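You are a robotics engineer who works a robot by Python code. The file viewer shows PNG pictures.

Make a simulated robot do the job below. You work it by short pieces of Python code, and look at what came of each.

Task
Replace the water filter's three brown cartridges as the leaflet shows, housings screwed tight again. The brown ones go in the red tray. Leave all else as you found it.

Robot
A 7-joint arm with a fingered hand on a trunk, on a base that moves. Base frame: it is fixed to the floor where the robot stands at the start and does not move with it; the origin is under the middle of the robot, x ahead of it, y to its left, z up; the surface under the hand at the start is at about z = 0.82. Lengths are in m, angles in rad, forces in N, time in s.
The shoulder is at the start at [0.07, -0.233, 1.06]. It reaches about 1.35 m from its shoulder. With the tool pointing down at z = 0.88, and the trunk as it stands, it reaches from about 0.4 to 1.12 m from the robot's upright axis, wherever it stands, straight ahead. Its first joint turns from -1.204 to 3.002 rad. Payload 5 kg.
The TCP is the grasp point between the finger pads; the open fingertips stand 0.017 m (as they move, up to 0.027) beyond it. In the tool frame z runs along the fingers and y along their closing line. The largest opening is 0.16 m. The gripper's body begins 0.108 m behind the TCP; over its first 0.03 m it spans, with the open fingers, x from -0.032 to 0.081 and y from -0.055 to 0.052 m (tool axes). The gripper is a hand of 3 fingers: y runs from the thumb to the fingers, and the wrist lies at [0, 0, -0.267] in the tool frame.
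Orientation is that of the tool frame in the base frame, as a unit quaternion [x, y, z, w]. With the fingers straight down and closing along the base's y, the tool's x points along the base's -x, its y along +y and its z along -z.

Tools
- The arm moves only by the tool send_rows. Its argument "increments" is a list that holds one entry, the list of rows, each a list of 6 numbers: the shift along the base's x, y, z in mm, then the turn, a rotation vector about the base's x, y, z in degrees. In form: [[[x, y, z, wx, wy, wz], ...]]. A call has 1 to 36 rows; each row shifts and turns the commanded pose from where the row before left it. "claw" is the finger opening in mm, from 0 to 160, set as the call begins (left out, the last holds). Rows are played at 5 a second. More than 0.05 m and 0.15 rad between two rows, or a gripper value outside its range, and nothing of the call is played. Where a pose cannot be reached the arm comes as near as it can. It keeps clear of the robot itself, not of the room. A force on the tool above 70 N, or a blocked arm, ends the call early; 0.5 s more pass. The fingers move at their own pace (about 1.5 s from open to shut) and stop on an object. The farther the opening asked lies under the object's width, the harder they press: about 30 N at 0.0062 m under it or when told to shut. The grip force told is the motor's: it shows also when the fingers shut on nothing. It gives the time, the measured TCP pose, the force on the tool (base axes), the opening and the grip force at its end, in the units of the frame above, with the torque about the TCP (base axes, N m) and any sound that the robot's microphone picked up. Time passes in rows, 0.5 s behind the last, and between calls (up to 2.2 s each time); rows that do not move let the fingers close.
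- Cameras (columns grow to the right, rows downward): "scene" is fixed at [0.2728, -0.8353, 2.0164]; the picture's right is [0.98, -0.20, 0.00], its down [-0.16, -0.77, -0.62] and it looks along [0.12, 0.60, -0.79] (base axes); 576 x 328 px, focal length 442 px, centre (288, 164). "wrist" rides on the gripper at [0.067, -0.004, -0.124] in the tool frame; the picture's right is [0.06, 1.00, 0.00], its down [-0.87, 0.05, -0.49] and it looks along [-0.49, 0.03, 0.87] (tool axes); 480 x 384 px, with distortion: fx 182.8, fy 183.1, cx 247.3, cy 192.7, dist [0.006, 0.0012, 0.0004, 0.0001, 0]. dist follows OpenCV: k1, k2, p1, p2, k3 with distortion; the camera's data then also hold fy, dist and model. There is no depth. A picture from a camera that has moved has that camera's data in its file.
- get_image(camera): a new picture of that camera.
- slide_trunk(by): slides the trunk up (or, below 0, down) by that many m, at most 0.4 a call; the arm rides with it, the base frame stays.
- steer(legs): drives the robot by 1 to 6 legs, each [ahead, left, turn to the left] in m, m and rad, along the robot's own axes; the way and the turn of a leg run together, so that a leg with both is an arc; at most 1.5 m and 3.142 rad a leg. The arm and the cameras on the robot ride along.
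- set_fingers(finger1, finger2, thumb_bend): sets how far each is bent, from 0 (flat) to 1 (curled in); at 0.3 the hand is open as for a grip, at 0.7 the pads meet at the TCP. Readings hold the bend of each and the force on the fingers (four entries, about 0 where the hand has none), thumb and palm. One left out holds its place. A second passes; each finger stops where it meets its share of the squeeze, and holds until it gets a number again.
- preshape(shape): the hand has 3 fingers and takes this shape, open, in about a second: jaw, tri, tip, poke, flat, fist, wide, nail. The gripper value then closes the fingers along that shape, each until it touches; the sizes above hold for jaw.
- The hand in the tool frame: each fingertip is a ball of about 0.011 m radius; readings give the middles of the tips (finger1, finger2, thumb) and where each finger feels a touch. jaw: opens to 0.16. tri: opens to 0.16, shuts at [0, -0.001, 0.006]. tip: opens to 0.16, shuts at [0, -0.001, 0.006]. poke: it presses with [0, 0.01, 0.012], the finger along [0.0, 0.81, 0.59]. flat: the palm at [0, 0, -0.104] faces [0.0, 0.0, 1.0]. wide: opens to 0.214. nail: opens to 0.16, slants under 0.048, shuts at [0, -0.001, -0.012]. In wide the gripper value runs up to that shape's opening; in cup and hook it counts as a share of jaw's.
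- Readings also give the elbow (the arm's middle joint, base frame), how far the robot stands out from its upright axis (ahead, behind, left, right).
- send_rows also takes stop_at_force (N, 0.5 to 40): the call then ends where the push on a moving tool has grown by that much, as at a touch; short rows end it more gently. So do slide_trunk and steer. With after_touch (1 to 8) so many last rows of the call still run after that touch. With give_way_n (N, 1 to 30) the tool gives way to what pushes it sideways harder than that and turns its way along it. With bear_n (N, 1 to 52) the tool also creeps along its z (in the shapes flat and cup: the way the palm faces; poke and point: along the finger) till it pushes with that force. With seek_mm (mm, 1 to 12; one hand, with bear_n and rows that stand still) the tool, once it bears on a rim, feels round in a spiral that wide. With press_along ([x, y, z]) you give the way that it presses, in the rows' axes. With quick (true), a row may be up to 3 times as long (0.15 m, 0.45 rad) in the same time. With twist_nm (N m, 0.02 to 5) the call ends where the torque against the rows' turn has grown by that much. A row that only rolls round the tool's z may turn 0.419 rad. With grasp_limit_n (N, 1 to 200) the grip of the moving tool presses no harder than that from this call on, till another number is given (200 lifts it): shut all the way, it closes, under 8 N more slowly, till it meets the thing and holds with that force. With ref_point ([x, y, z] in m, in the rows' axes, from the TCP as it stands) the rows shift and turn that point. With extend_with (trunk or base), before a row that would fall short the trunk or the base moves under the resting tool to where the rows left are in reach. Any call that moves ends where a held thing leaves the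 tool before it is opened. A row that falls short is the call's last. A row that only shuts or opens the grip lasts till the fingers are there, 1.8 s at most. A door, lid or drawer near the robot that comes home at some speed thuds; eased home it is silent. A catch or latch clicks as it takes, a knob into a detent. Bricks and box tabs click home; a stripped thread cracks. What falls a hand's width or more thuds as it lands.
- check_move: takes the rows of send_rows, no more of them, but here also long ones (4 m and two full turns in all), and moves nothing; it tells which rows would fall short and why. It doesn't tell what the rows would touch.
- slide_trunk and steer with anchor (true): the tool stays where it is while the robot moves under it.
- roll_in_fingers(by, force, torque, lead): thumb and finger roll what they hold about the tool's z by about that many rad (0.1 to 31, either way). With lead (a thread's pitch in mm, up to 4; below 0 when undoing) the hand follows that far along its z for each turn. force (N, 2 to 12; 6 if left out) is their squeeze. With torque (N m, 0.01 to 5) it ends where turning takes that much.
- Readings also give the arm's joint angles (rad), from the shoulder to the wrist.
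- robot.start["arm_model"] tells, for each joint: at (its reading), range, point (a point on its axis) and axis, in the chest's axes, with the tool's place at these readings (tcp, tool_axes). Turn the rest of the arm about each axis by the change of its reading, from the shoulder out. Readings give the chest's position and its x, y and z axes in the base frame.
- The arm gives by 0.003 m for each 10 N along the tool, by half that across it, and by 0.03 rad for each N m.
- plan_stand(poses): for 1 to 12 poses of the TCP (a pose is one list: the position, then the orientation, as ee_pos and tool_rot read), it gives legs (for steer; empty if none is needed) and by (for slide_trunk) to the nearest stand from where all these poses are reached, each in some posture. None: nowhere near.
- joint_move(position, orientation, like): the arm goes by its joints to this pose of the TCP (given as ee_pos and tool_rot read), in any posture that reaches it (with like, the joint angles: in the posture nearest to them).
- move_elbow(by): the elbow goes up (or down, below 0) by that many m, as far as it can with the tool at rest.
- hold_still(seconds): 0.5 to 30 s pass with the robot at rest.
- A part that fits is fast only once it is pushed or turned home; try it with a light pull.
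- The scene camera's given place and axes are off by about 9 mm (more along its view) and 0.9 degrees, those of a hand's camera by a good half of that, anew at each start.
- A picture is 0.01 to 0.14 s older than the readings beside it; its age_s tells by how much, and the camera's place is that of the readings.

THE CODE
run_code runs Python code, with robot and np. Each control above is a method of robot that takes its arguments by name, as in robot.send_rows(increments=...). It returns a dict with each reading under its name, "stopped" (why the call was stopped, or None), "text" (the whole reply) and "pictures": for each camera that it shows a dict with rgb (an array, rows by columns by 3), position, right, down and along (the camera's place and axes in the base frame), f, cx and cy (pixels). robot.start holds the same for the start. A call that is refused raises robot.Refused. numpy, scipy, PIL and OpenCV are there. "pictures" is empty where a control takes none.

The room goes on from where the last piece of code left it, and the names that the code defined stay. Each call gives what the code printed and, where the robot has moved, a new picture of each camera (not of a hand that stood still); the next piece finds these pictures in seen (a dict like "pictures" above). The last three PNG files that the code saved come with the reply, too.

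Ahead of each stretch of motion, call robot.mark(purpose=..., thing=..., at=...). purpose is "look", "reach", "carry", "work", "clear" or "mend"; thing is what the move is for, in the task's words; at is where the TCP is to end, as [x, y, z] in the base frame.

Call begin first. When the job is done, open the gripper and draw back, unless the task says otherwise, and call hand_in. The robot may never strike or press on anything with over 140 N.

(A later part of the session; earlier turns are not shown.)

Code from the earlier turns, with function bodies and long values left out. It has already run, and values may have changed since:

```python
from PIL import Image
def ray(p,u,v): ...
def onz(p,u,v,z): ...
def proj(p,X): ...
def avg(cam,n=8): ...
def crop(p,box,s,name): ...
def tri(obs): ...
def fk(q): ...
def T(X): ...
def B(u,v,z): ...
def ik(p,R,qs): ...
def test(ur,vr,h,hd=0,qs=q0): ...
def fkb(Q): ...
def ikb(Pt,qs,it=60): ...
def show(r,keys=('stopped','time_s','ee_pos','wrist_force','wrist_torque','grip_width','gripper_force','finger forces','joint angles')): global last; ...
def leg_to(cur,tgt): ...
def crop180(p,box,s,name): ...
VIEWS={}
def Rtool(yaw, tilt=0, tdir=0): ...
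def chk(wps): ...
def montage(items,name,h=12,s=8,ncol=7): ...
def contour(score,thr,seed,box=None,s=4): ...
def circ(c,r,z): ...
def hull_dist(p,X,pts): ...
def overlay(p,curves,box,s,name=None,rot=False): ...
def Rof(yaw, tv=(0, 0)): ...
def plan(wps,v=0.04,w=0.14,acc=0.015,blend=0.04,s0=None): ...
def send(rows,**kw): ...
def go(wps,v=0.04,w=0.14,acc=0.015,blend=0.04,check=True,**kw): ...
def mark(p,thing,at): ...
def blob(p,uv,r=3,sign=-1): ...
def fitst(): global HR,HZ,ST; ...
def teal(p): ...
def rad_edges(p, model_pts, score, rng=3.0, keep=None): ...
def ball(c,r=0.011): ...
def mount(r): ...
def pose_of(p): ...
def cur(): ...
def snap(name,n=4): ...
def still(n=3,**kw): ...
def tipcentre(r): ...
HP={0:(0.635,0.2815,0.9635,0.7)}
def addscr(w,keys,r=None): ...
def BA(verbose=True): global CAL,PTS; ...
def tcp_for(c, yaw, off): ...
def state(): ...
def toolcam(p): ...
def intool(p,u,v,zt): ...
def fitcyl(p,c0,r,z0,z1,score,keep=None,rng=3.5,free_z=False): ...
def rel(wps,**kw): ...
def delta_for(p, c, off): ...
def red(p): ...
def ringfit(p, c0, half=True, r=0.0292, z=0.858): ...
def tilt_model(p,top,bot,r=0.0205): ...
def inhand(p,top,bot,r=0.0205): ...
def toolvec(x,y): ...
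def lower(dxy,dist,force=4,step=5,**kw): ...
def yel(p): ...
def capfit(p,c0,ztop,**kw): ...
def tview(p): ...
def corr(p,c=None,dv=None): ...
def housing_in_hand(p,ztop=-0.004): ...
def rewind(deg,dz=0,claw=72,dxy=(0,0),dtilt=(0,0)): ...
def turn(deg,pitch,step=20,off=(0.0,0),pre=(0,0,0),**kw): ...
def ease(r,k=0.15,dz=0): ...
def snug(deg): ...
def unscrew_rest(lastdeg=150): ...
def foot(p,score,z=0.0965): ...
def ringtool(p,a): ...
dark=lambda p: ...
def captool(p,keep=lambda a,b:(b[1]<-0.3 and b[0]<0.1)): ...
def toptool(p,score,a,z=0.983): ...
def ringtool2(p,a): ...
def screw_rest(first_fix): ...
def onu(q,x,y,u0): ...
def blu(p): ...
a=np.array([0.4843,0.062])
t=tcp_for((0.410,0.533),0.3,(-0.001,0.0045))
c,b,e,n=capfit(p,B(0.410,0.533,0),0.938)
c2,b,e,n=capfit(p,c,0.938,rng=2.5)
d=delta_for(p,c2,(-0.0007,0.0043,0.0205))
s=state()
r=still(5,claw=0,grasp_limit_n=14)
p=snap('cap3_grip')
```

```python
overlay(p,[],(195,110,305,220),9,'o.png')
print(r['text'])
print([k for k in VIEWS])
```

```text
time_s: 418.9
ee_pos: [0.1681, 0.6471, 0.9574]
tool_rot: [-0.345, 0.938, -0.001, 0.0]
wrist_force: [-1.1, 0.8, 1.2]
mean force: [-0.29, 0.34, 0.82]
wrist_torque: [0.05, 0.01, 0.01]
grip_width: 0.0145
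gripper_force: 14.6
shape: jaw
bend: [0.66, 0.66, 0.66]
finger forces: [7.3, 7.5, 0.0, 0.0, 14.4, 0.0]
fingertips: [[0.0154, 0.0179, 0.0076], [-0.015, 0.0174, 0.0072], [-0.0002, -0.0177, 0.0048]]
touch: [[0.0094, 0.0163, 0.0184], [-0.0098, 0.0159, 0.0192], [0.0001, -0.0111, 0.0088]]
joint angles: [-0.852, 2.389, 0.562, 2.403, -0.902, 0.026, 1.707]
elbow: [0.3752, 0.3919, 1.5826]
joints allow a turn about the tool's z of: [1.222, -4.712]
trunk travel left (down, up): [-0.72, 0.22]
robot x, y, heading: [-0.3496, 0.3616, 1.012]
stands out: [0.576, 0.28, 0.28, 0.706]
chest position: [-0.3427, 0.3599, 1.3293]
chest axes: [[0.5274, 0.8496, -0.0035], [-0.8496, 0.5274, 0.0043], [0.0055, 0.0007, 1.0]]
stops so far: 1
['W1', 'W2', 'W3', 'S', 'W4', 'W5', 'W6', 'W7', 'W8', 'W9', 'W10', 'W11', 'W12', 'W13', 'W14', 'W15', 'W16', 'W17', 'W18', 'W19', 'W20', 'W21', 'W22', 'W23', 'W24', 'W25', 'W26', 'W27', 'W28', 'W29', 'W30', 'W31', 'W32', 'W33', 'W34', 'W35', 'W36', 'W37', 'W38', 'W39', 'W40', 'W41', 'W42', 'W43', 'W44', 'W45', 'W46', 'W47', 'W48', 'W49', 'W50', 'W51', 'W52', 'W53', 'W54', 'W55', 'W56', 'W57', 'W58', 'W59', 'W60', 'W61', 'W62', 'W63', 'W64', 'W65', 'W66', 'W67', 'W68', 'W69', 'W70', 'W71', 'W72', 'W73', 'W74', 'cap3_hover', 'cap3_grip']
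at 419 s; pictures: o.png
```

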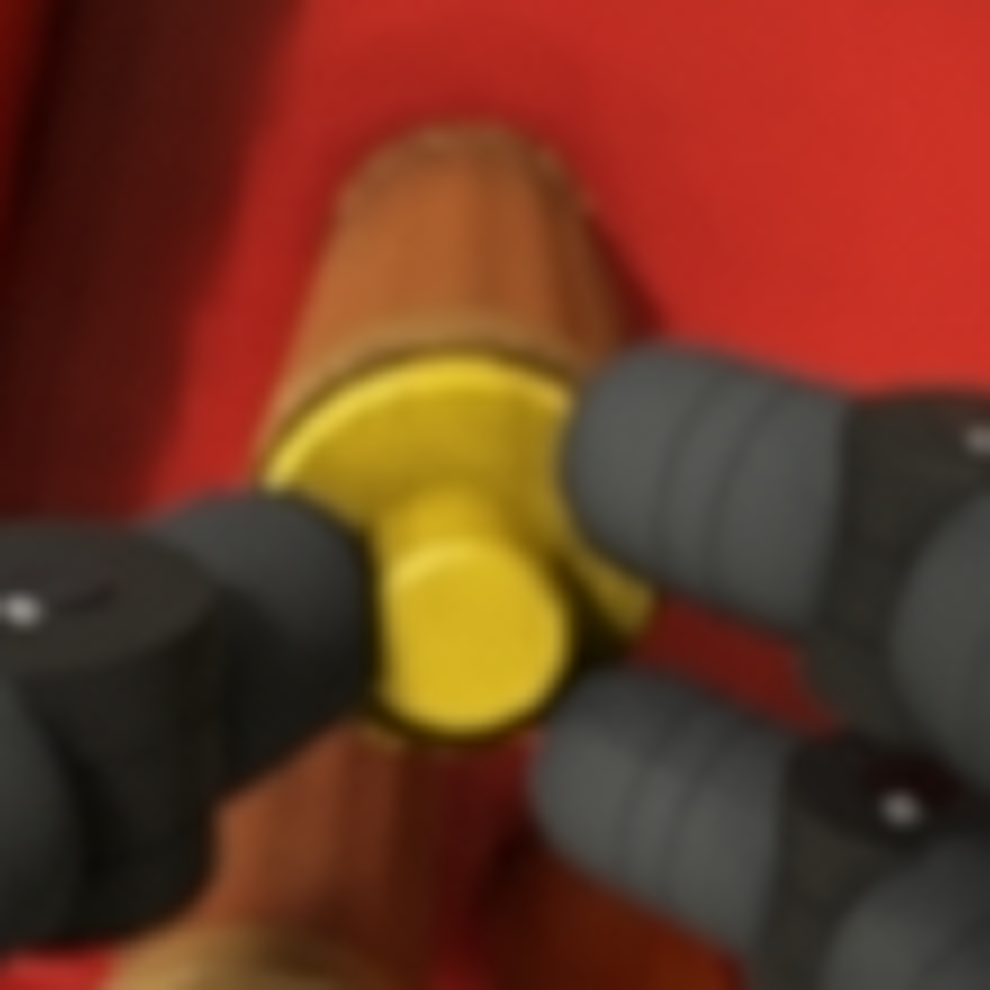

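```python
s=state();mark('mend','yellow cap on the brown cartridge',s[:3]+[0,0,0.0022])
r=send([[0]*6,[0,0,1.1,0,0,0],[0,0,1.1,0,0,0],[0]*6],claw=23)
p=snap('cap3_reopen');print(captool(p), p['ee'])
overlay(p,[],(195,110,305,220),9,'o.png')
```

```text
TCP(table) [0.411  0.5297 0.9589] | time_s: 420.4 | wrist_force: [0.0, -0.2, -0.3] | wrist_torque: [0.02, -0.01, -0.01] | grip_width: 0.0241 | gripper_force: 0.0 | finger forces: [0.1, 0.0, 0.0, 0.1, 0.0, 0.0] | joint angles: [-0.85, 2.389, 0.562, 2.403, -0.904, 0.028, 1.707] | joints allow a turn about the tool's z of: [1.222, -4.712] | robot x, y, heading: [-0.3496, 0.3616, 1.012] | stops so far: 1
   state [ 0.4112  0.5291  0.959   0.298   0.0011 -0.0014]
(array([-0.0011, -0.0004,  0.0205]), 0.17, 15) [0.1692 0.648  0.959 ]
at 420 s; pictures: scene, wrist, o.png
```

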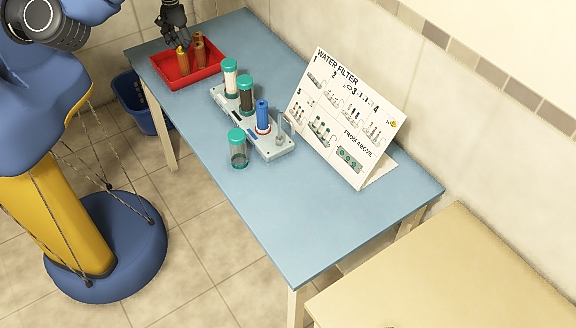

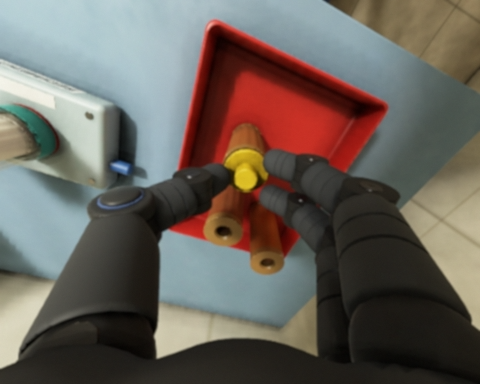

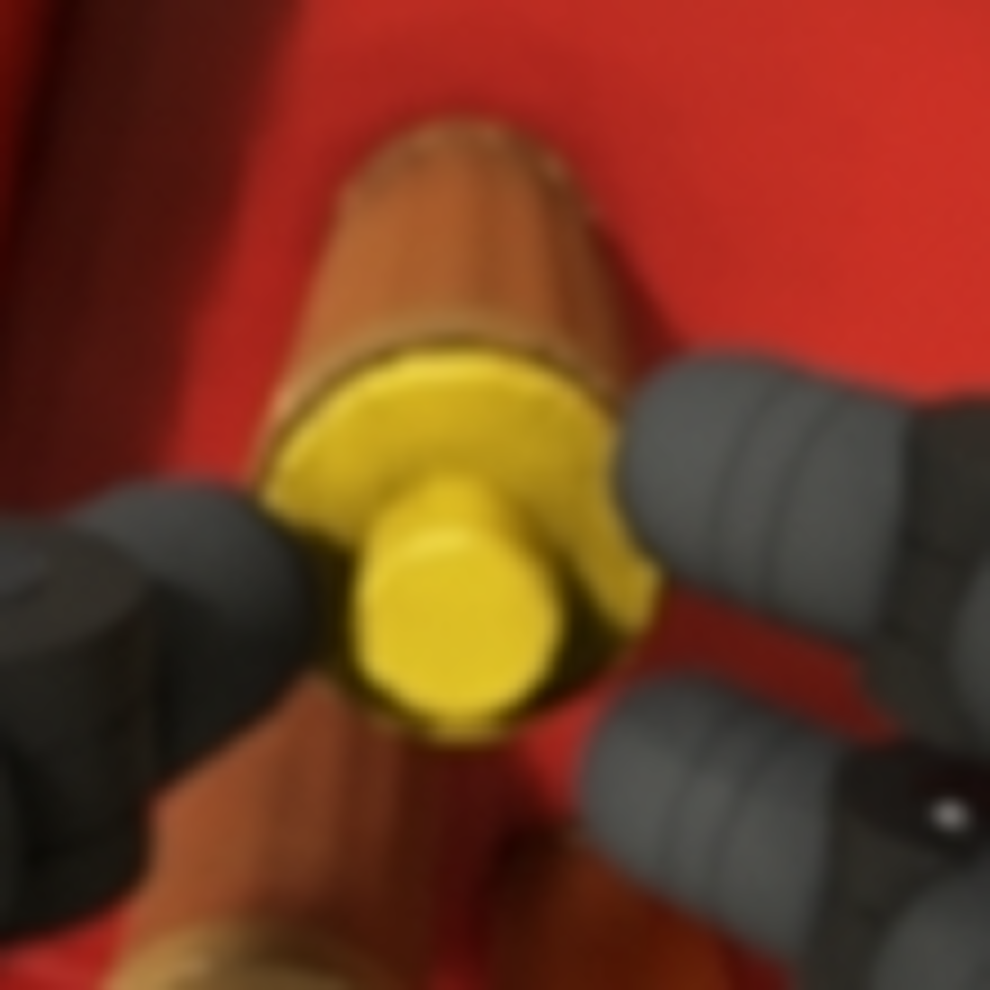

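```python
p=snap('cap3_reopen',8)
for nm in ['cap3_reopen']:
    q=tview(VIEWS[nm])
    for kp in [lambda a,b:(b[1]<-0.3 and b[0]<0.1), lambda a,b:(b[1]<-0.2)]:
        print(fitcyl(q,(-0.001,0.0),0.0192,0.0235,0.0205,yel(p),keep=kp,rng=2.5))
q=tview(p)
c=np.array([-0.0011,-0.0004])
ims=[overlay(q,[circ(c,0.0192,0.0205),circ(c,0.009,0.0025),circ(c,0.0205,0.135)],(195,110,305,220),7)]
# earlier views with a cap in or near the hand
for k,v in VIEWS.items():
    if 'ee' in v:
        t=T(v['ee'])
        if 0.95<t[2]<0.965 and t[1]>0.45: print(k,t)
Image.fromarray(ims[0]).save('o.png')
```

```text
(array([-0.0011, -0.0004,  0.0205]), np.float64(0.0019689690478433383), 0.1619445588906276, 15)
(array([-0.0012, -0.0008,  0.0205]), np.float64(-0.13120589964333187), 1.005184297489387, 30)
W25 [0.7681 0.5446 0.9619]
W54 [0.4913 0.5287 0.9588]
W70 [0.7845 0.6376 0.9629]
cap3_grip [0.4107 0.5291 0.9578]
cap3_reopen [0.4114 0.5284 0.959 ]
at 420 s; pictures: o.png
```

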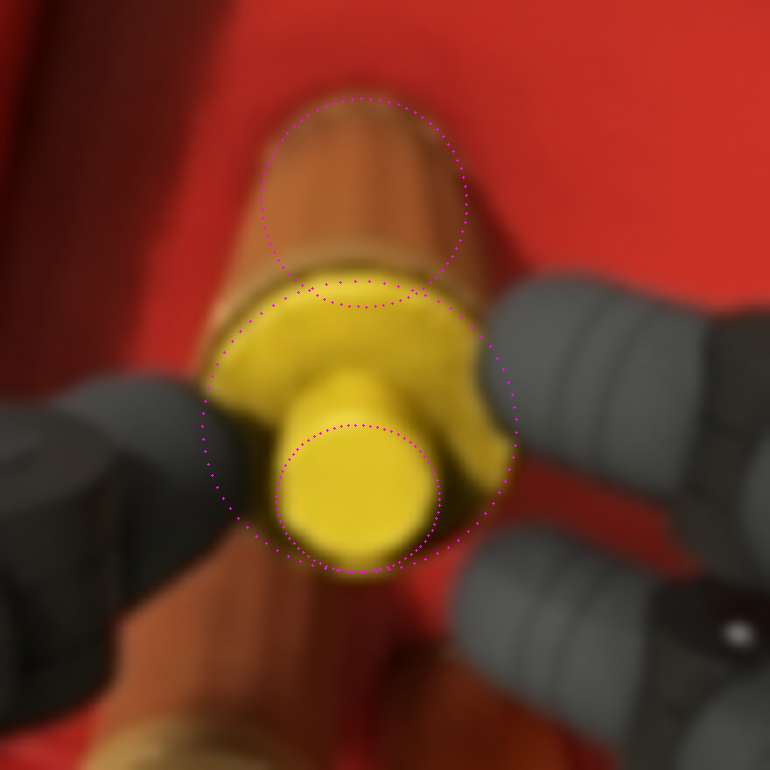

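```python
d=toolvec(-0.0004,-0.0047)*1000
s=state();mark('reach','yellow cap on the brown cartridge',s[:3]+T(d/1000))
r=send([[float(d[0]/2),float(d[1]/2),0.3,0,0,0]]*2)
r=still(5,claw=0,grasp_limit_n=14)
p=snap('cap3_grip2');print(captool(p))
overlay(p,[],(195,110,305,220),7,'o.png')
```

```text
TCP(table) [0.4136 0.5247 0.9583] | time_s: 421.2 | wrist_force: [0.1, -0.2, -0.4] | wrist_torque: [-0.03, 0.0, -0.03] | grip_width: 0.0241 | gripper_force: 0.0 | finger forces: [0.0, 0.1, 0.0, 0.0, 0.1, 0.1] | joint angles: [-0.843, 2.381, 0.555, 2.405, -0.906, 0.028, 1.698] | joints allow a turn about the tool's z of: [1.222, -4.538] | robot x, y, heading: [-0.3496, 0.3616, 1.012] | stops so far: 1
   state [ 0.4135  0.5244  0.958   0.2996  0.0001 -0.0014]
TCP(table) [0.4135 0.5247 0.9582] | time_s: 423.2 | wrist_force: [-0.8, 0.0, -0.6] | mean force: [0.07, -0.02, 0.09] | wrist_torque: [0.01, -0.01, 0.01] | grip_width: 0.0067 | gripper_force: 14.1 | finger forces: [4.9, 5.6, 0.1, 0.0, 10.5, 0.0] | touch: [[0.0083, 0.0078, 0.005], [-0.0078, 0.0089, 0.0058], [0.0006, -0.0035, 0.0046]] | joint angles: [-0.843, 2.381, 0.555, 2.405, -0.906, 0.028, 1.698] | joints allow a turn about the tool's z of: [1.222, -4.538] | robot x, y, heading: [-0.3496, 0.3616, 1.012] | stops so far: 1
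   state [ 0.4134  0.5245  0.9579  0.2997  0.0003 -0.0018]
(array([-0.0005,  0.0038,  0.0205]), 0.09, 15)
at 423 s; pictures: scene, wrist, o.png
```

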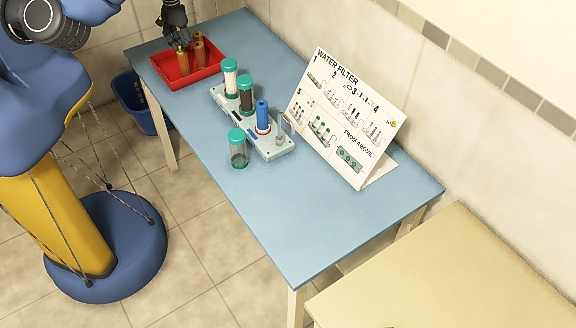

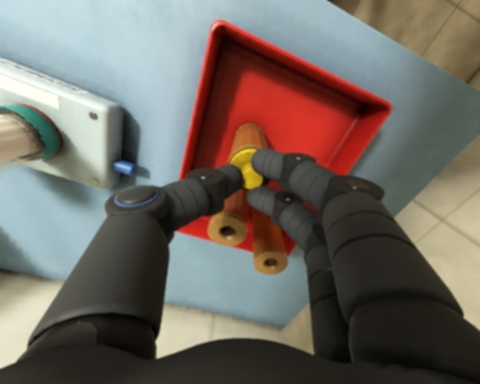

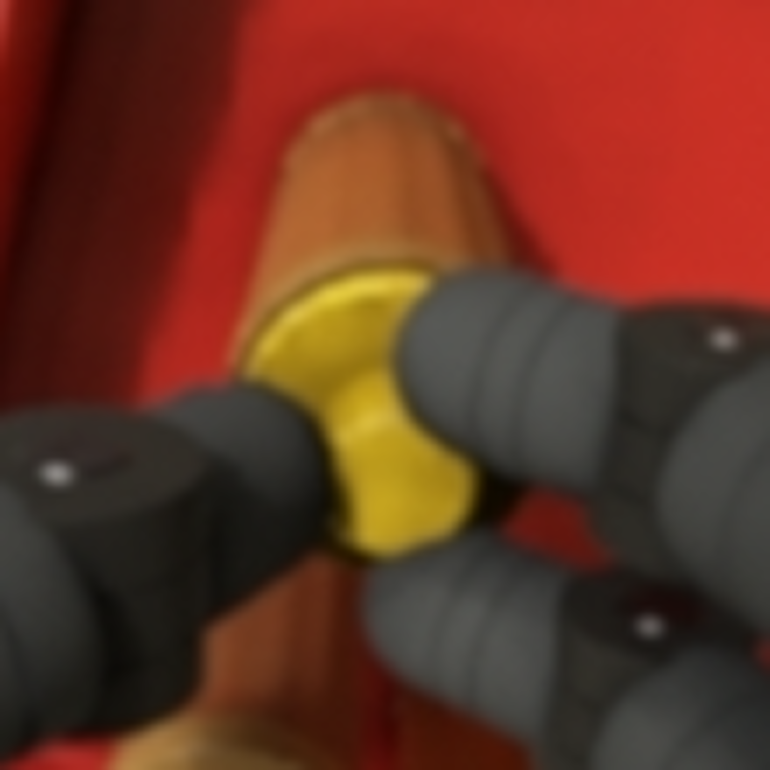

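```python
a=np.array([0.4846,0.062])
t=tcp_for(a,1.55,(-0.0007,0.0045))
mark('carry','yellow cap',(t[0],t[1],1.035))
s=state()
r=rel([(0,0,0.03)],v=0.012,acc=0.005,check=False)
p=snap('cap3_lift');print(captool(p))
ok=r['grip_width']>0.004 and r['gripper_force']>8
if ok:
    r=go([(s[0],s[1],1.075,0.3),(0.475,0.30,1.09,0.95),(t[0],t[1]+0.02,1.085,1.5),(t[0],t[1],1.035,1.55)])
    p=snap('cap3_over',8);print(captool(p));print(toptool(p,blu(p),a));print(ringtool(p,a))
    overlay(p,[circ(B(*a,0),0.0205,0.983),circ(B(*a,0),0.0295,0.861)],(180,70,320,220),7,'o.png')
```

```text
TCP(table) [0.4129 0.5248 0.9894] | time_s: 424.8 | wrist_force: [0.3, -0.2, -0.3] | wrist_torque: [0.03, 0.0, -0.01] | grip_width: 0.0067 | gripper_force: 14.6 | finger forces: [5.2, 5.9, 0.0, 0.1, 10.5, 0.1] | touch: [[0.0081, 0.0083, 0.0065], [-0.008, 0.0077, 0.006], [-0.0005, -0.0039, 0.0049]] | joint angles: [-0.778, 2.374, 0.564, 2.417, -0.927, 0.089, 1.705] | joints allow a turn about the tool's z of: [1.222, -4.712] | robot x, y, heading: [-0.3496, 0.3616, 1.012] | stops so far: 1
   state [ 0.4126  0.5243  0.989   0.2989  0.0001 -0.0003]
(array([-0.0005,  0.0035,  0.0205]), 0.17, 15)
TCP(table) [0.4907 0.0593 1.0365] | time_s: 429.2 | wrist_force: [0.5, -0.1, 0.0] | wrist_torque: [0.03, 0.02, 0.01] | grip_width: 0.0068 | gripper_force: 13.6 | finger forces: [6.3, 6.6, 0.0, 0.0, 10.7, 0.0] | touch: [[0.0082, 0.0084, 0.0045], [-0.007, 0.0071, 0.0063], [0.0003, -0.0053, 0.005]] | joint angles: [0.567, 2.185, -0.932, 2.22, -1.051, 0.246, -0.66] | joints allow a turn about the tool's z of: [3.665, -2.269] | robot x, y, heading: [-0.3496, 0.3616, 1.012] | stops so far: 1
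   state [ 0.4906  0.0595  1.0367  1.5519 -0.0001  0.0047]
(array([-0.0006,  0.0042,  0.0205]), 0.07, 15)
(array([-0.0023,  0.0046,  0.0539]), array([0.4859, 0.0624, 0.983 ]), 0.82, 38)
(array([-0.0014,  0.0048,  0.1759]), array([0.4857, 0.0621, 0.861 ]), 0.11, 33)
at 429 s; pictures: scene, wrist, o.png
```

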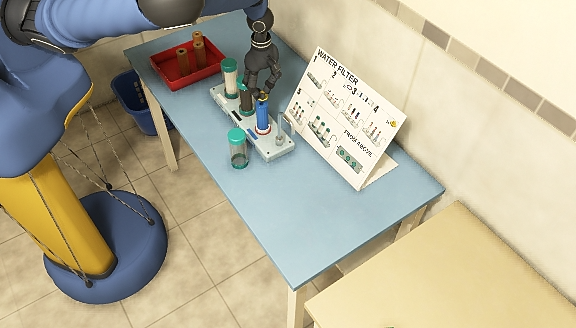

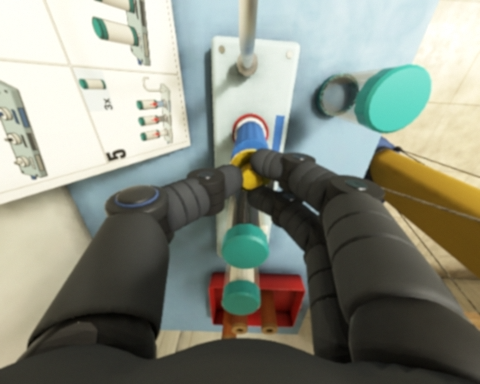

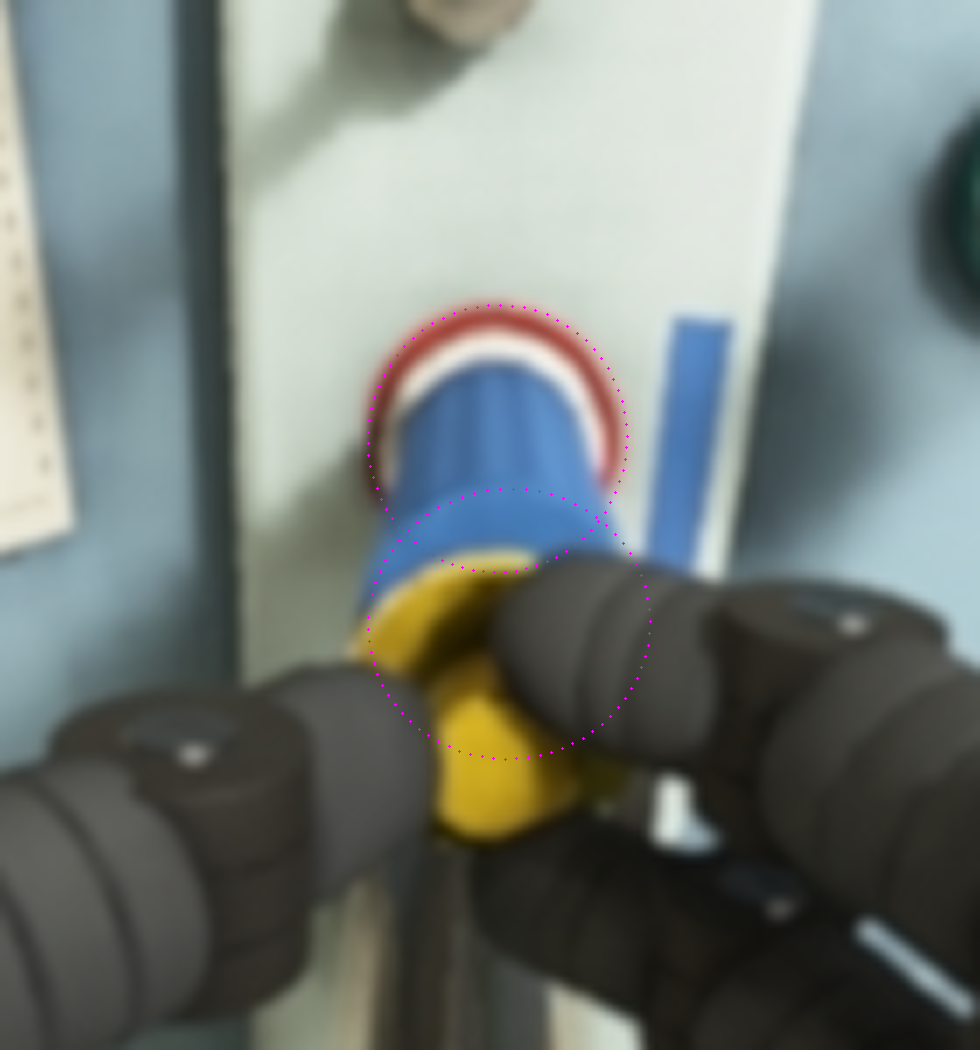

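```python
s=state();mark('carry','yellow cap',(s[0],s[1]+0.0015,1.006))
r=lower(toolvec(-0.0015,0.0004),35,force=3,step=4)
p=snap('cap3_in');print(captool(p))
overlay(p,[],(180,70,320,220),7,'o.png')
```

```text
TCP(table) [0.4905 0.0622 1.0035] | time_s: 431.7 | wrist_force: [-0.8, 0.3, 0.2] | wrist_torque: [0.01, 0.02, -0.01] | grip_width: 0.0075 | gripper_force: 13.8 | finger forces: [6.9, 7.7, 0.0, 0.1, 11.5, 0.1] | touch: [[0.0085, 0.0084, 0.0044], [-0.008, 0.008, 0.0053], [0.0, -0.0048, 0.0061]] | joint angles: [0.557, 2.147, -0.972, 2.22, -1.021, 0.192, -0.651] | joints allow a turn about the tool's z of: [3.665, -2.269] | robot x, y, heading: [-0.3496, 0.3616, 1.012] | stops so far: 1 | stopped in row 9: the force on the tool changed by as much as was asked; the commanded pose now lies on the row's line, as far along as the tool got
   state [ 0.4901  0.0621  1.0034  1.5526 -0.0008  0.0045]
(array([-0.0007,  0.0041,  0.0205]), 0.1, 15)
at 432 s; pictures: scene, wrist, o.png
```

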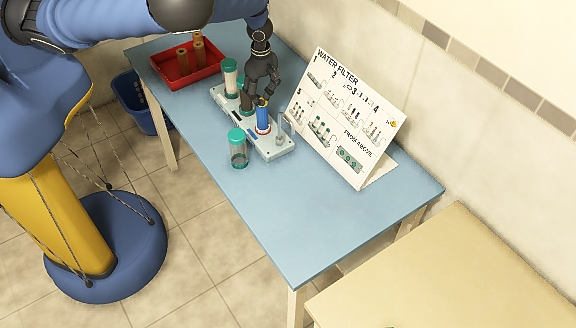

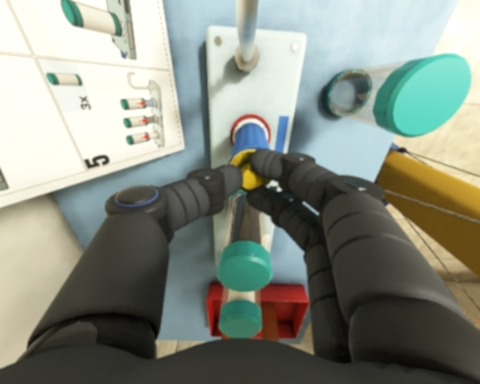

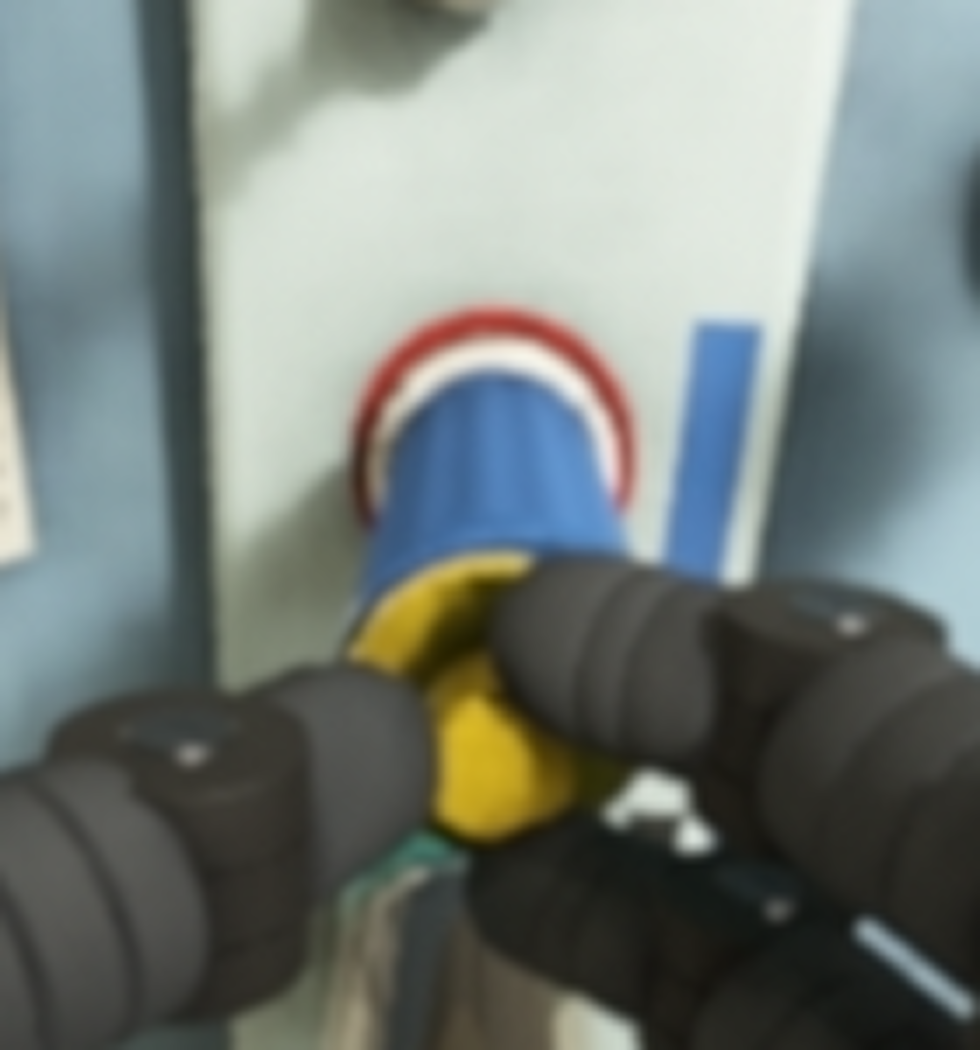

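```python
s=state();mark('clear','yellow cap',(s[0],s[1],1.05))
r=still(1,claw=32)
t=tcp_for((0.348,0.001),2.3,(0,0.0015))
mark('reach','third housing',(t[0],t[1],0.997))
r=go([(s[0],s[1],1.06,1.55),(t[0]+0.02,t[1]+0.01,1.055,2.25),(t[0],t[1],0.997,2.3)],claw=76,blend=0.025)
p=snap('h3_hover',6)
c,b,e,n=fitcyl(p,B(0.348,0.001,0),0.0283,0.967-0.0214,0.967,teal(p));print(T(c),b,e,n)
overlay(p,[circ(c,0.0283,0.967),circ(c,0.0283,0.967-0.0214)],(150,70,350,270),5,'o.png')
```

```text
TCP(table) [0.4903 0.0624 1.0035] | time_s: 433.2 | wrist_force: [0.4, -0.3, -0.5] | mean force: [-0.06, 0.1, 0.26] | wrist_torque: [-0.02, 0.01, 0.01] | grip_width: 0.0335 | gripper_force: 0.0 | finger forces: [0.0, 0.0, 0.1, 0.0, 0.1, 0.0] | joint angles: [0.557, 2.147, -0.972, 2.222, -1.021, 0.19, -0.651] | joints allow a turn about the tool's z of: [3.665, -2.269] | robot x, y, heading: [-0.3496, 0.3616, 1.012] | stops so far: 1
   state [ 0.49    0.0622  1.0034  1.5525 -0.0002  0.004 ]
TCP(table) [0.3486 0.0024 1.    ] | time_s: 436.3 | wrist_force: [0.7, -0.7, 0.7] | wrist_torque: [-0.01, 0.01, 0.01] | grip_width: 0.0757 | gripper_force: 0.1 | finger forces: [0.0, 0.0, 0.0, 0.1, 0.0, 0.0] | joint angles: [0.705, 2.382, -1.299, 2.405, -0.88, 0.119, -1.538] | joints allow a turn about the tool's z of: [4.538, -1.396] | robot x, y, heading: [-0.3496, 0.3616, 1.012] | stops so far: 1
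   state [0.3476 0.0019 1.0002 2.3041 0.0023 0.0003]
[0.3476 0.0015 0.967 ] 0.39791214847379114 0.9480426338713347 99
at 436 s; pictures: scene, wrist, o.png
```

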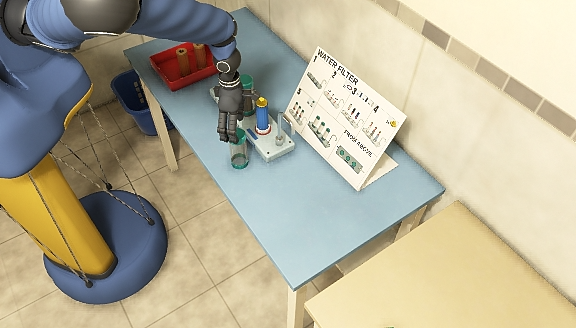

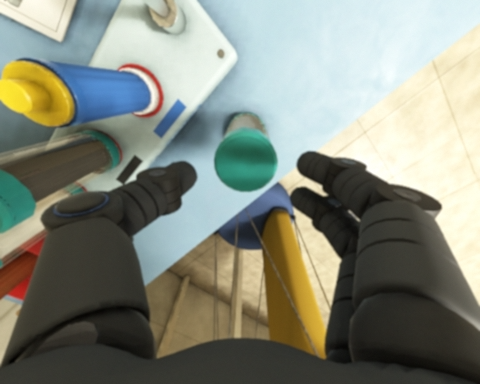

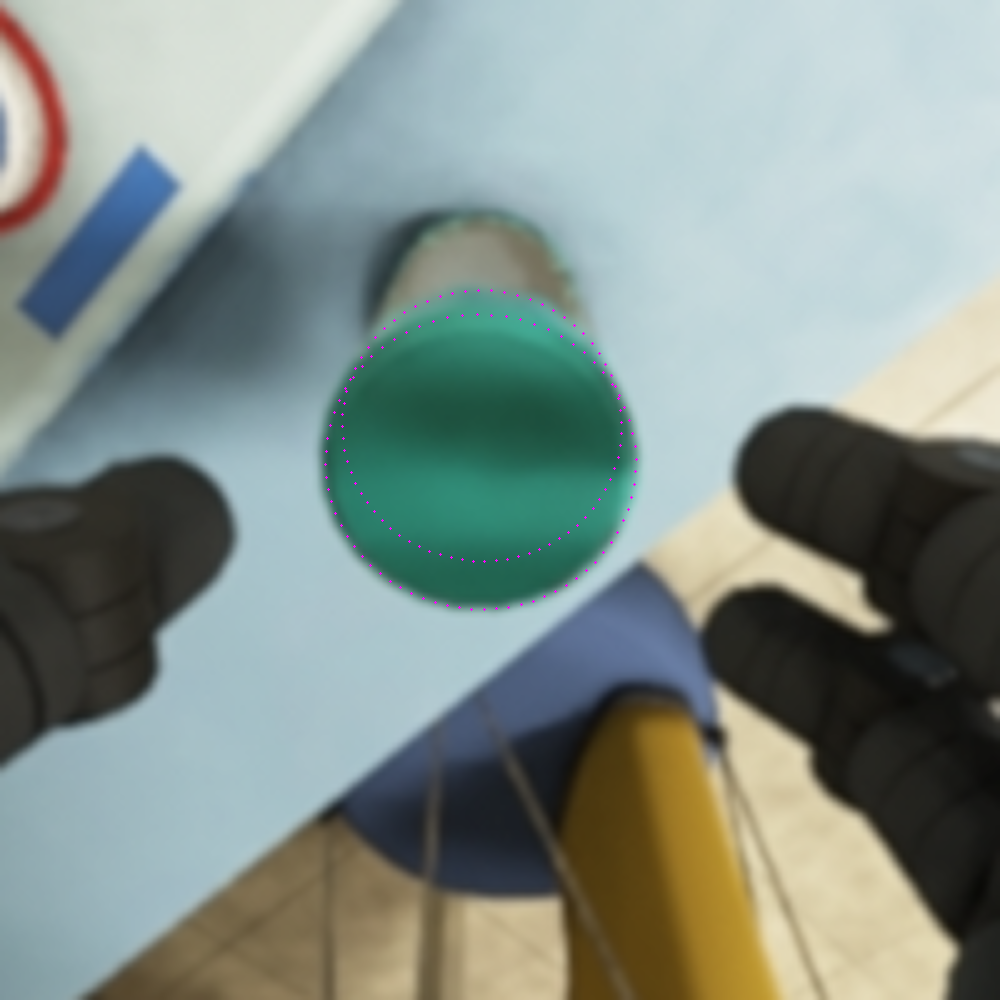

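```python
d=delta_for(p,c,(0,0.0015,-0.005));print(d)
s=state();mark('reach','third housing',s[:3]+d)
r=rel([d],v=0.016,acc=0.007,check=False)
r=still(1,claw=38,grasp_limit_n=200)
p=snap('h3_grip',6);print(housing_in_hand(p,-0.005))
```

```text
[ 0.0022  0.0011 -0.0384]
TCP(table) [0.3492 0.004  0.9599] | time_s: 437.6 | wrist_force: [-0.1, 0.6, 0.3] | wrist_torque: [0.0, -0.03, 0.01] | grip_width: 0.0757 | gripper_force: 0.0 | finger forces: [0.1, 0.1, 0.1, 0.0, 0.0, 0.0] | joint angles: [0.703, 2.316, -1.365, 2.388, -0.846, 0.044, -1.539] | joints allow a turn about the tool's z of: [4.538, -1.396] | robot x, y, heading: [-0.3496, 0.3616, 1.012] | stops so far: 1
   state [0.3502 0.0041 0.96   2.302  0.0017 0.0008]
TCP(table) [0.3494 0.0039 0.9599] | time_s: 438.9 | wrist_force: [0.2, 0.8, 0.2] | mean force: [-0.05, 0.01, 0.0] | wrist_torque: [0.01, 0.0, 0.01] | grip_width: 0.0499 | gripper_force: 30.4 | finger forces: [14.3, 13.4, 0.1, 0.0, 27.3, 0.0] | touch: [[0.0119, 0.028, 0.0056], [-0.0132, 0.0275, 0.0061], [0.0015, -0.0282, 0.0041]] | joint angles: [0.703, 2.316, -1.365, 2.389, -0.845, 0.044, -1.539] | joints allow a turn about the tool's z of: [4.538, -1.396] | robot x, y, heading: [-0.3496, 0.3616, 1.012] | stops so far: 1
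   state [0.3504 0.004  0.96   2.302  0.0026 0.0003]
(array([-0.0014,  0.0014, -0.005 ]), array([-0.0024,  0.0016,  0.128 ]), (1.16, 2.22, 29))
at 439 s; pictures: scene, wrist
```

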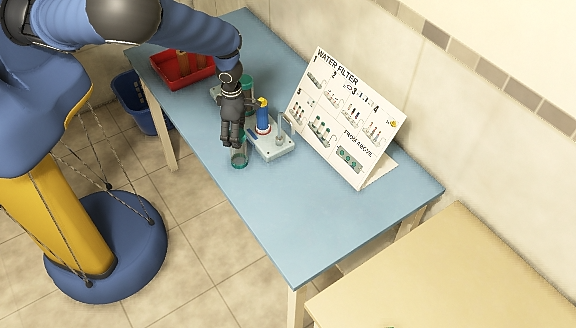

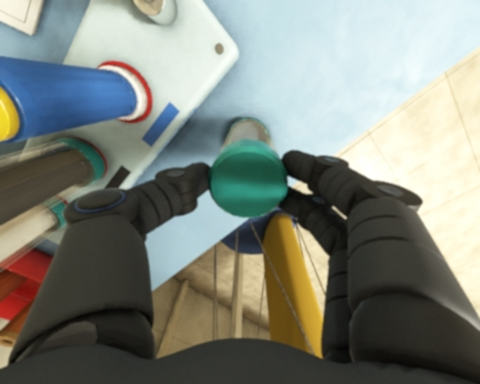

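```python
a=np.array([0.485,0.062])
t=tcp_for(a,3.65,(-0.0008,0.0012))
mark('carry','third housing',(t[0],t[1],1.157))
s=state()
r=go([(s[0],s[1],1.0,2.3),(s[0]+0.015,s[1]+0.006,1.175,3.05),(t[0]-0.01,t[1]-0.004,1.18,3.62),(t[0],t[1],1.157,3.65)],v=0.035,blend=0.03)
p=snap('h3_over',8);print(housing_in_hand(p,-0.007));print(ringtool2(p,a))
top,bot,_=housing_in_hand(p,-0.007);q=tview(p)
overlay(q,[circ(top,0.0285,-0.007),circ(bot,0.0282,0.14)],(180,70,320,230),7,'o.png')
```

```text
TCP(table) [0.4864 0.0627 1.1584] | time_s: 442.7 | wrist_force: [-0.6, -0.3, -0.9] | wrist_torque: [0.02, 0.03, -0.01] | grip_width: 0.0499 | gripper_force: 29.7 | finger forces: [14.7, 13.4, 0.0, 0.0, 27.3, 0.1] | touch: [[0.0122, 0.0278, 0.0053], [-0.0122, 0.0268, 0.0057], [0.0008, -0.0282, 0.0036]] | joint angles: [0.572, 2.316, -0.745, 2.208, -1.161, 0.457, -2.773] | joints allow a turn about the tool's z of: [5.76, -0.175] | robot x, y, heading: [-0.3496, 0.3616, 1.012] | stops so far: 1
   state [ 0.4863  0.0624  1.1584  3.6456 -0.0009  0.0004]
(array([-0.0006,  0.0015, -0.0071]), array([0.001, 0.002, 0.126]), (0.88, 0.57, 24))
(array([ 0.0005, -0.0015,  0.2974]), array([0.4857, 0.0638, 0.861 ]), 0.12, 13)
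at 443 s; pictures: scene, wrist, o.png
```

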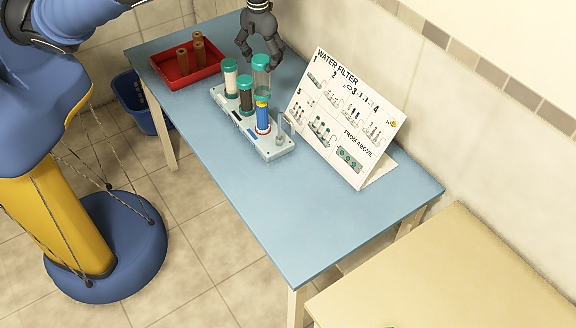

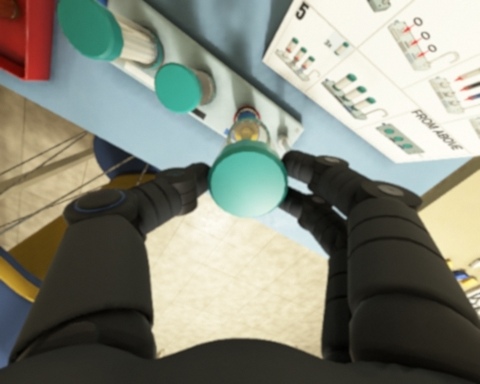

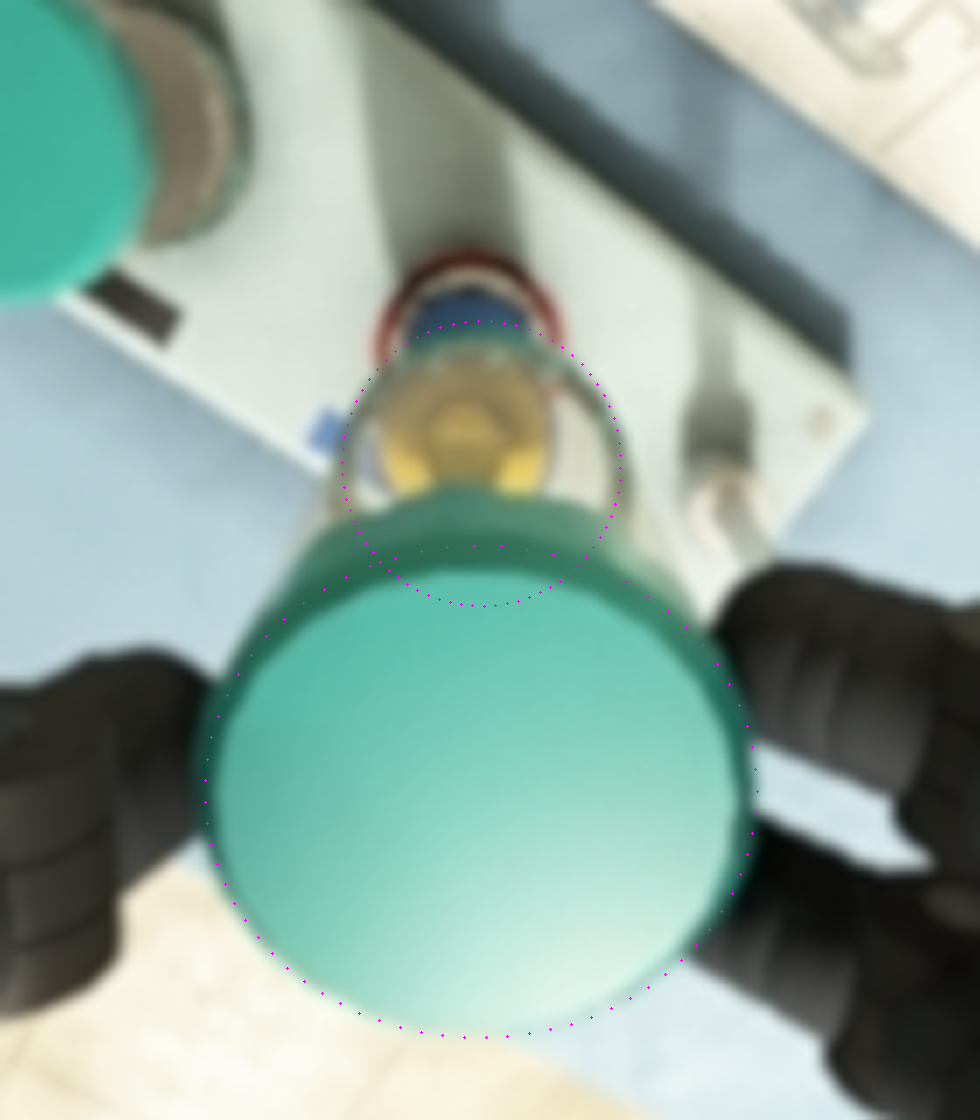

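```python
q=tview(p)
zc=p['ee'][2]-0.985
ims=[]
for cc in [(0.0,-0.0015),(-0.001,-0.001)]:
    ims.append(overlay(q,[circ(np.array(cc),0.0192,zc),circ(np.array(cc),0.009,zc-0.018),circ(np.array([-0.001,0.0015]),0.0282,0.14)],(215,95,280,160),12))
Image.fromarray(np.hstack(ims)).save('o.png')
```

```text
at 443 s; pictures: o.png
```

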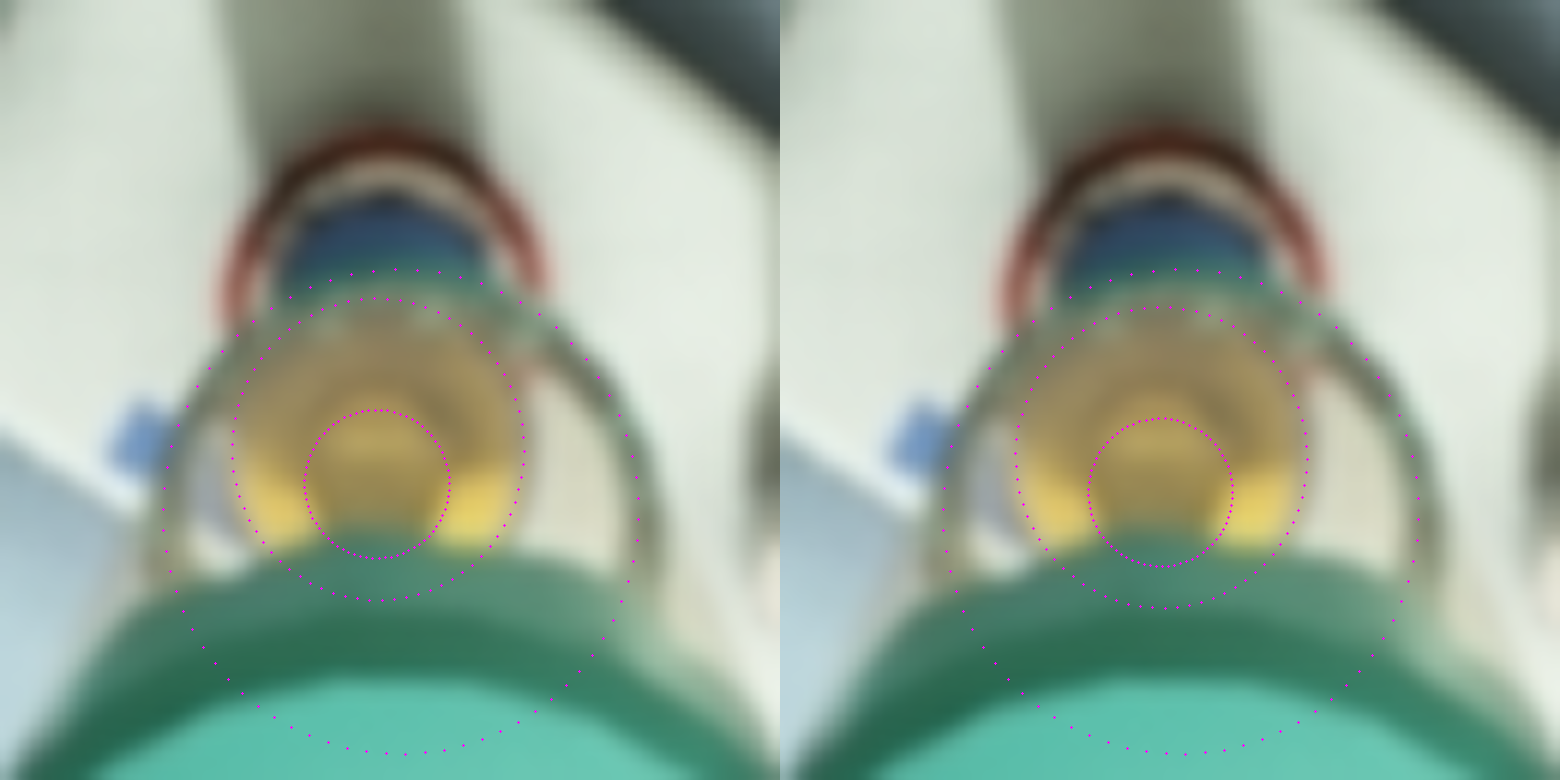

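```python
d=toolvec(0.0,-0.003)
s=state();mark('carry','third housing',(s[0]+T(d)[0],s[1]+T(d)[1],1.012))
r=lower(d,45,force=4,step=7.5)
if not r['stopped']:
    r=send([[0,0,-z,0,0,0] for z in (8,14,16,16,12,8)])
p=snap('h3_down',8);print(housing_in_hand(p,-0.007));print(ringtool2(p,a))
top,bot,_=housing_in_hand(p,-0.007);q=tview(p)
overlay(q,[circ(bot,0.0282,0.14)],(205,85,290,170),11,'o.png')
```

```text
TCP(table) [0.4854 0.0643 1.1131] | time_s: 444.9 | wrist_force: [-0.1, 0.2, -1.7] | wrist_torque: [-0.03, 0.0, -0.04] | grip_width: 0.0499 | gripper_force: 30.1 | finger forces: [14.6, 13.4, 0.0, 0.1, 27.2, 0.0] | touch: [[0.0122, 0.0277, 0.0061], [-0.0136, 0.0274, 0.005], [0.0014, -0.0281, 0.0035]] | joint angles: [0.572, 2.269, -0.808, 2.229, -1.122, 0.375, -2.749] | joints allow a turn about the tool's z of: [5.76, -0.175] | robot x, y, heading: [-0.3496, 0.3616, 1.012] | stops so far: 1
   state [ 0.486   0.064   1.1124  3.6467 -0.0016 -0.0004]
TCP(table) [0.4844 0.0653 1.0382] | time_s: 446.5 | wrist_force: [0.0, -0.6, -1.1] | wrist_torque: [-0.02, 0.01, 0.0] | grip_width: 0.0499 | gripper_force: 29.8 | finger forces: [14.8, 13.5, 0.0, 0.0, 27.2, 0.0] | touch: [[0.0139, 0.0286, 0.0057], [-0.0122, 0.0262, 0.0064], [0.0008, -0.0271, 0.0037]] | joint angles: [0.564, 2.19, -0.922, 2.244, -1.052, 0.237, -2.731] | joints allow a turn about the tool's z of: [5.76, -0.175] | robot x, y, heading: [-0.3496, 0.3616, 1.012] | stops so far: 1
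   state [ 0.4845  0.0654  1.0382  3.6464  0.0027 -0.0007]
(array([-0.0004,  0.0012, -0.0071]), array([0.001 , 0.0019, 0.126 ]), (0.86, 0.32, 19))
(array([0.0006, 0.0023, 0.1772]), array([0.4867, 0.0637, 0.861 ]), 0.2, 17)
at 447 s; pictures: scene, wrist, o.png
```

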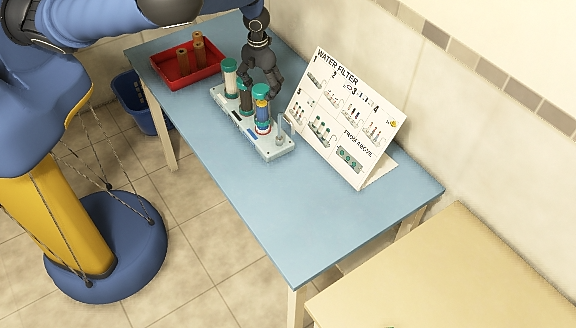

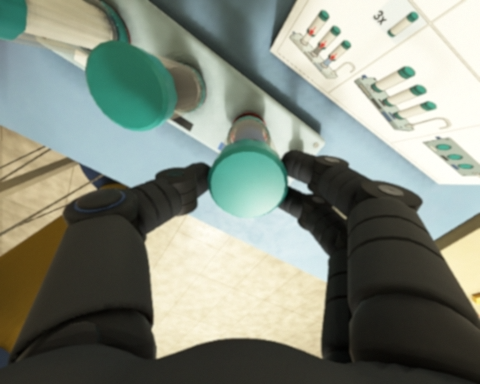

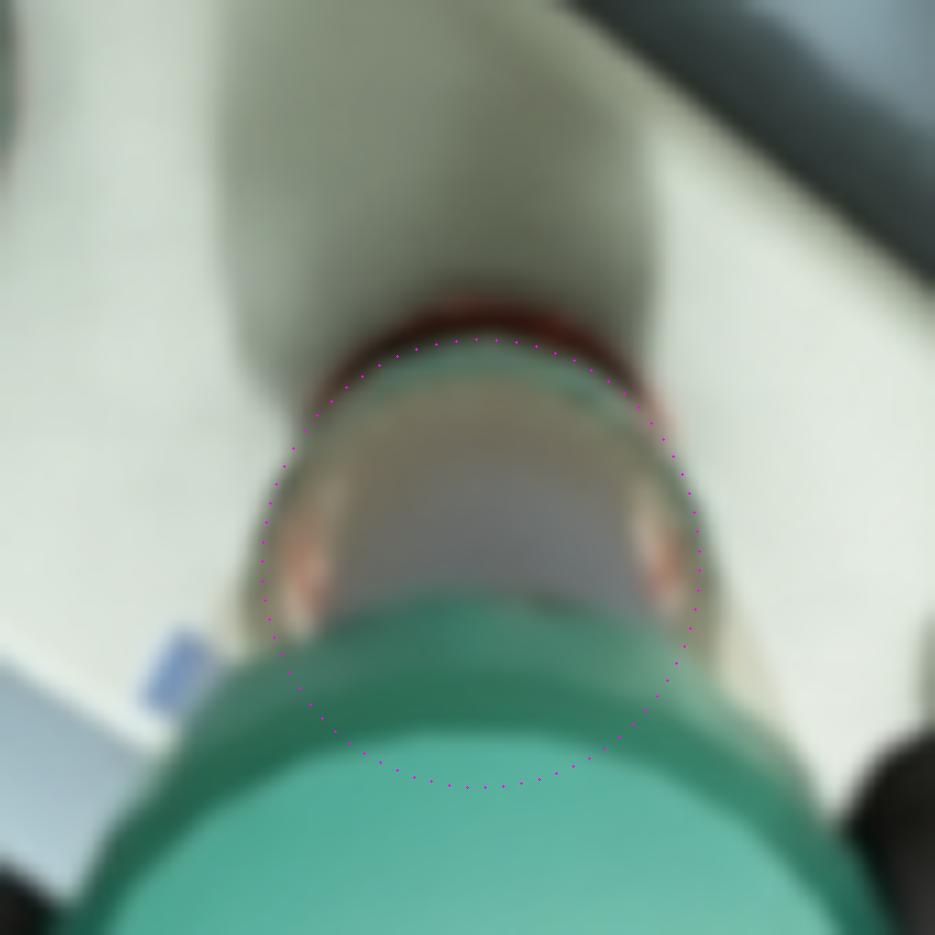

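```python
r=lower(toolvec(-0.0003,0.0004),36,force=5,step=4)
print(r['text'][-400:])
```

```text
TCP(table) [0.4838 0.0636 1.007 ] | time_s: 448.9 | wrist_force: [-1.1, -1.2, 0.4] | wrist_torque: [0.03, 0.06, 0.03] | grip_width: 0.0502 | gripper_force: 30.0 | finger forces: [15.9, 14.6, 0.0, 0.0, 29.6, 0.0] | touch: [[0.0122, 0.029, 0.0063], [-0.0129, 0.0285, 0.0062], [0.0007, -0.0269, 0.0035]] | joint angles: [0.555, 2.159, -0.969, 2.238, -1.019, 0.188, -2.737] | joints allow a turn about the tool's z of: [5.76, -0.175] | robot x, y, heading: [-0.3496, 0.3616, 1.012] | stops so far: 1 | stopped in row 9: the force on the tool changed by as much as was asked; the commanded pose now lies on the row's line, as far along as the tool got
   state [ 0.4843  0.0638  1.0082  3.6475  0.0012 -0.0005]
: [-0.719, 0.221]
robot x, y, heading: [-0.3496, 0.3616, 1.012]
stands out: [0.403, 0.28, 0.28, 0.815]
chest position: [-0.3446, 0.3568, 1.3284]
chest axes: [[0.5274, 0.8496, -0.0006], [-0.8496, 0.5274, 0.0061], [0.0055, -0.0027, 1.0]]
stops so far: 1
stopped in row 9: the force on the tool changed by as much as was asked; the commanded pose now lies on the row's line, as far along as the tool got
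at 449 s; pictures: scene, wrist
```

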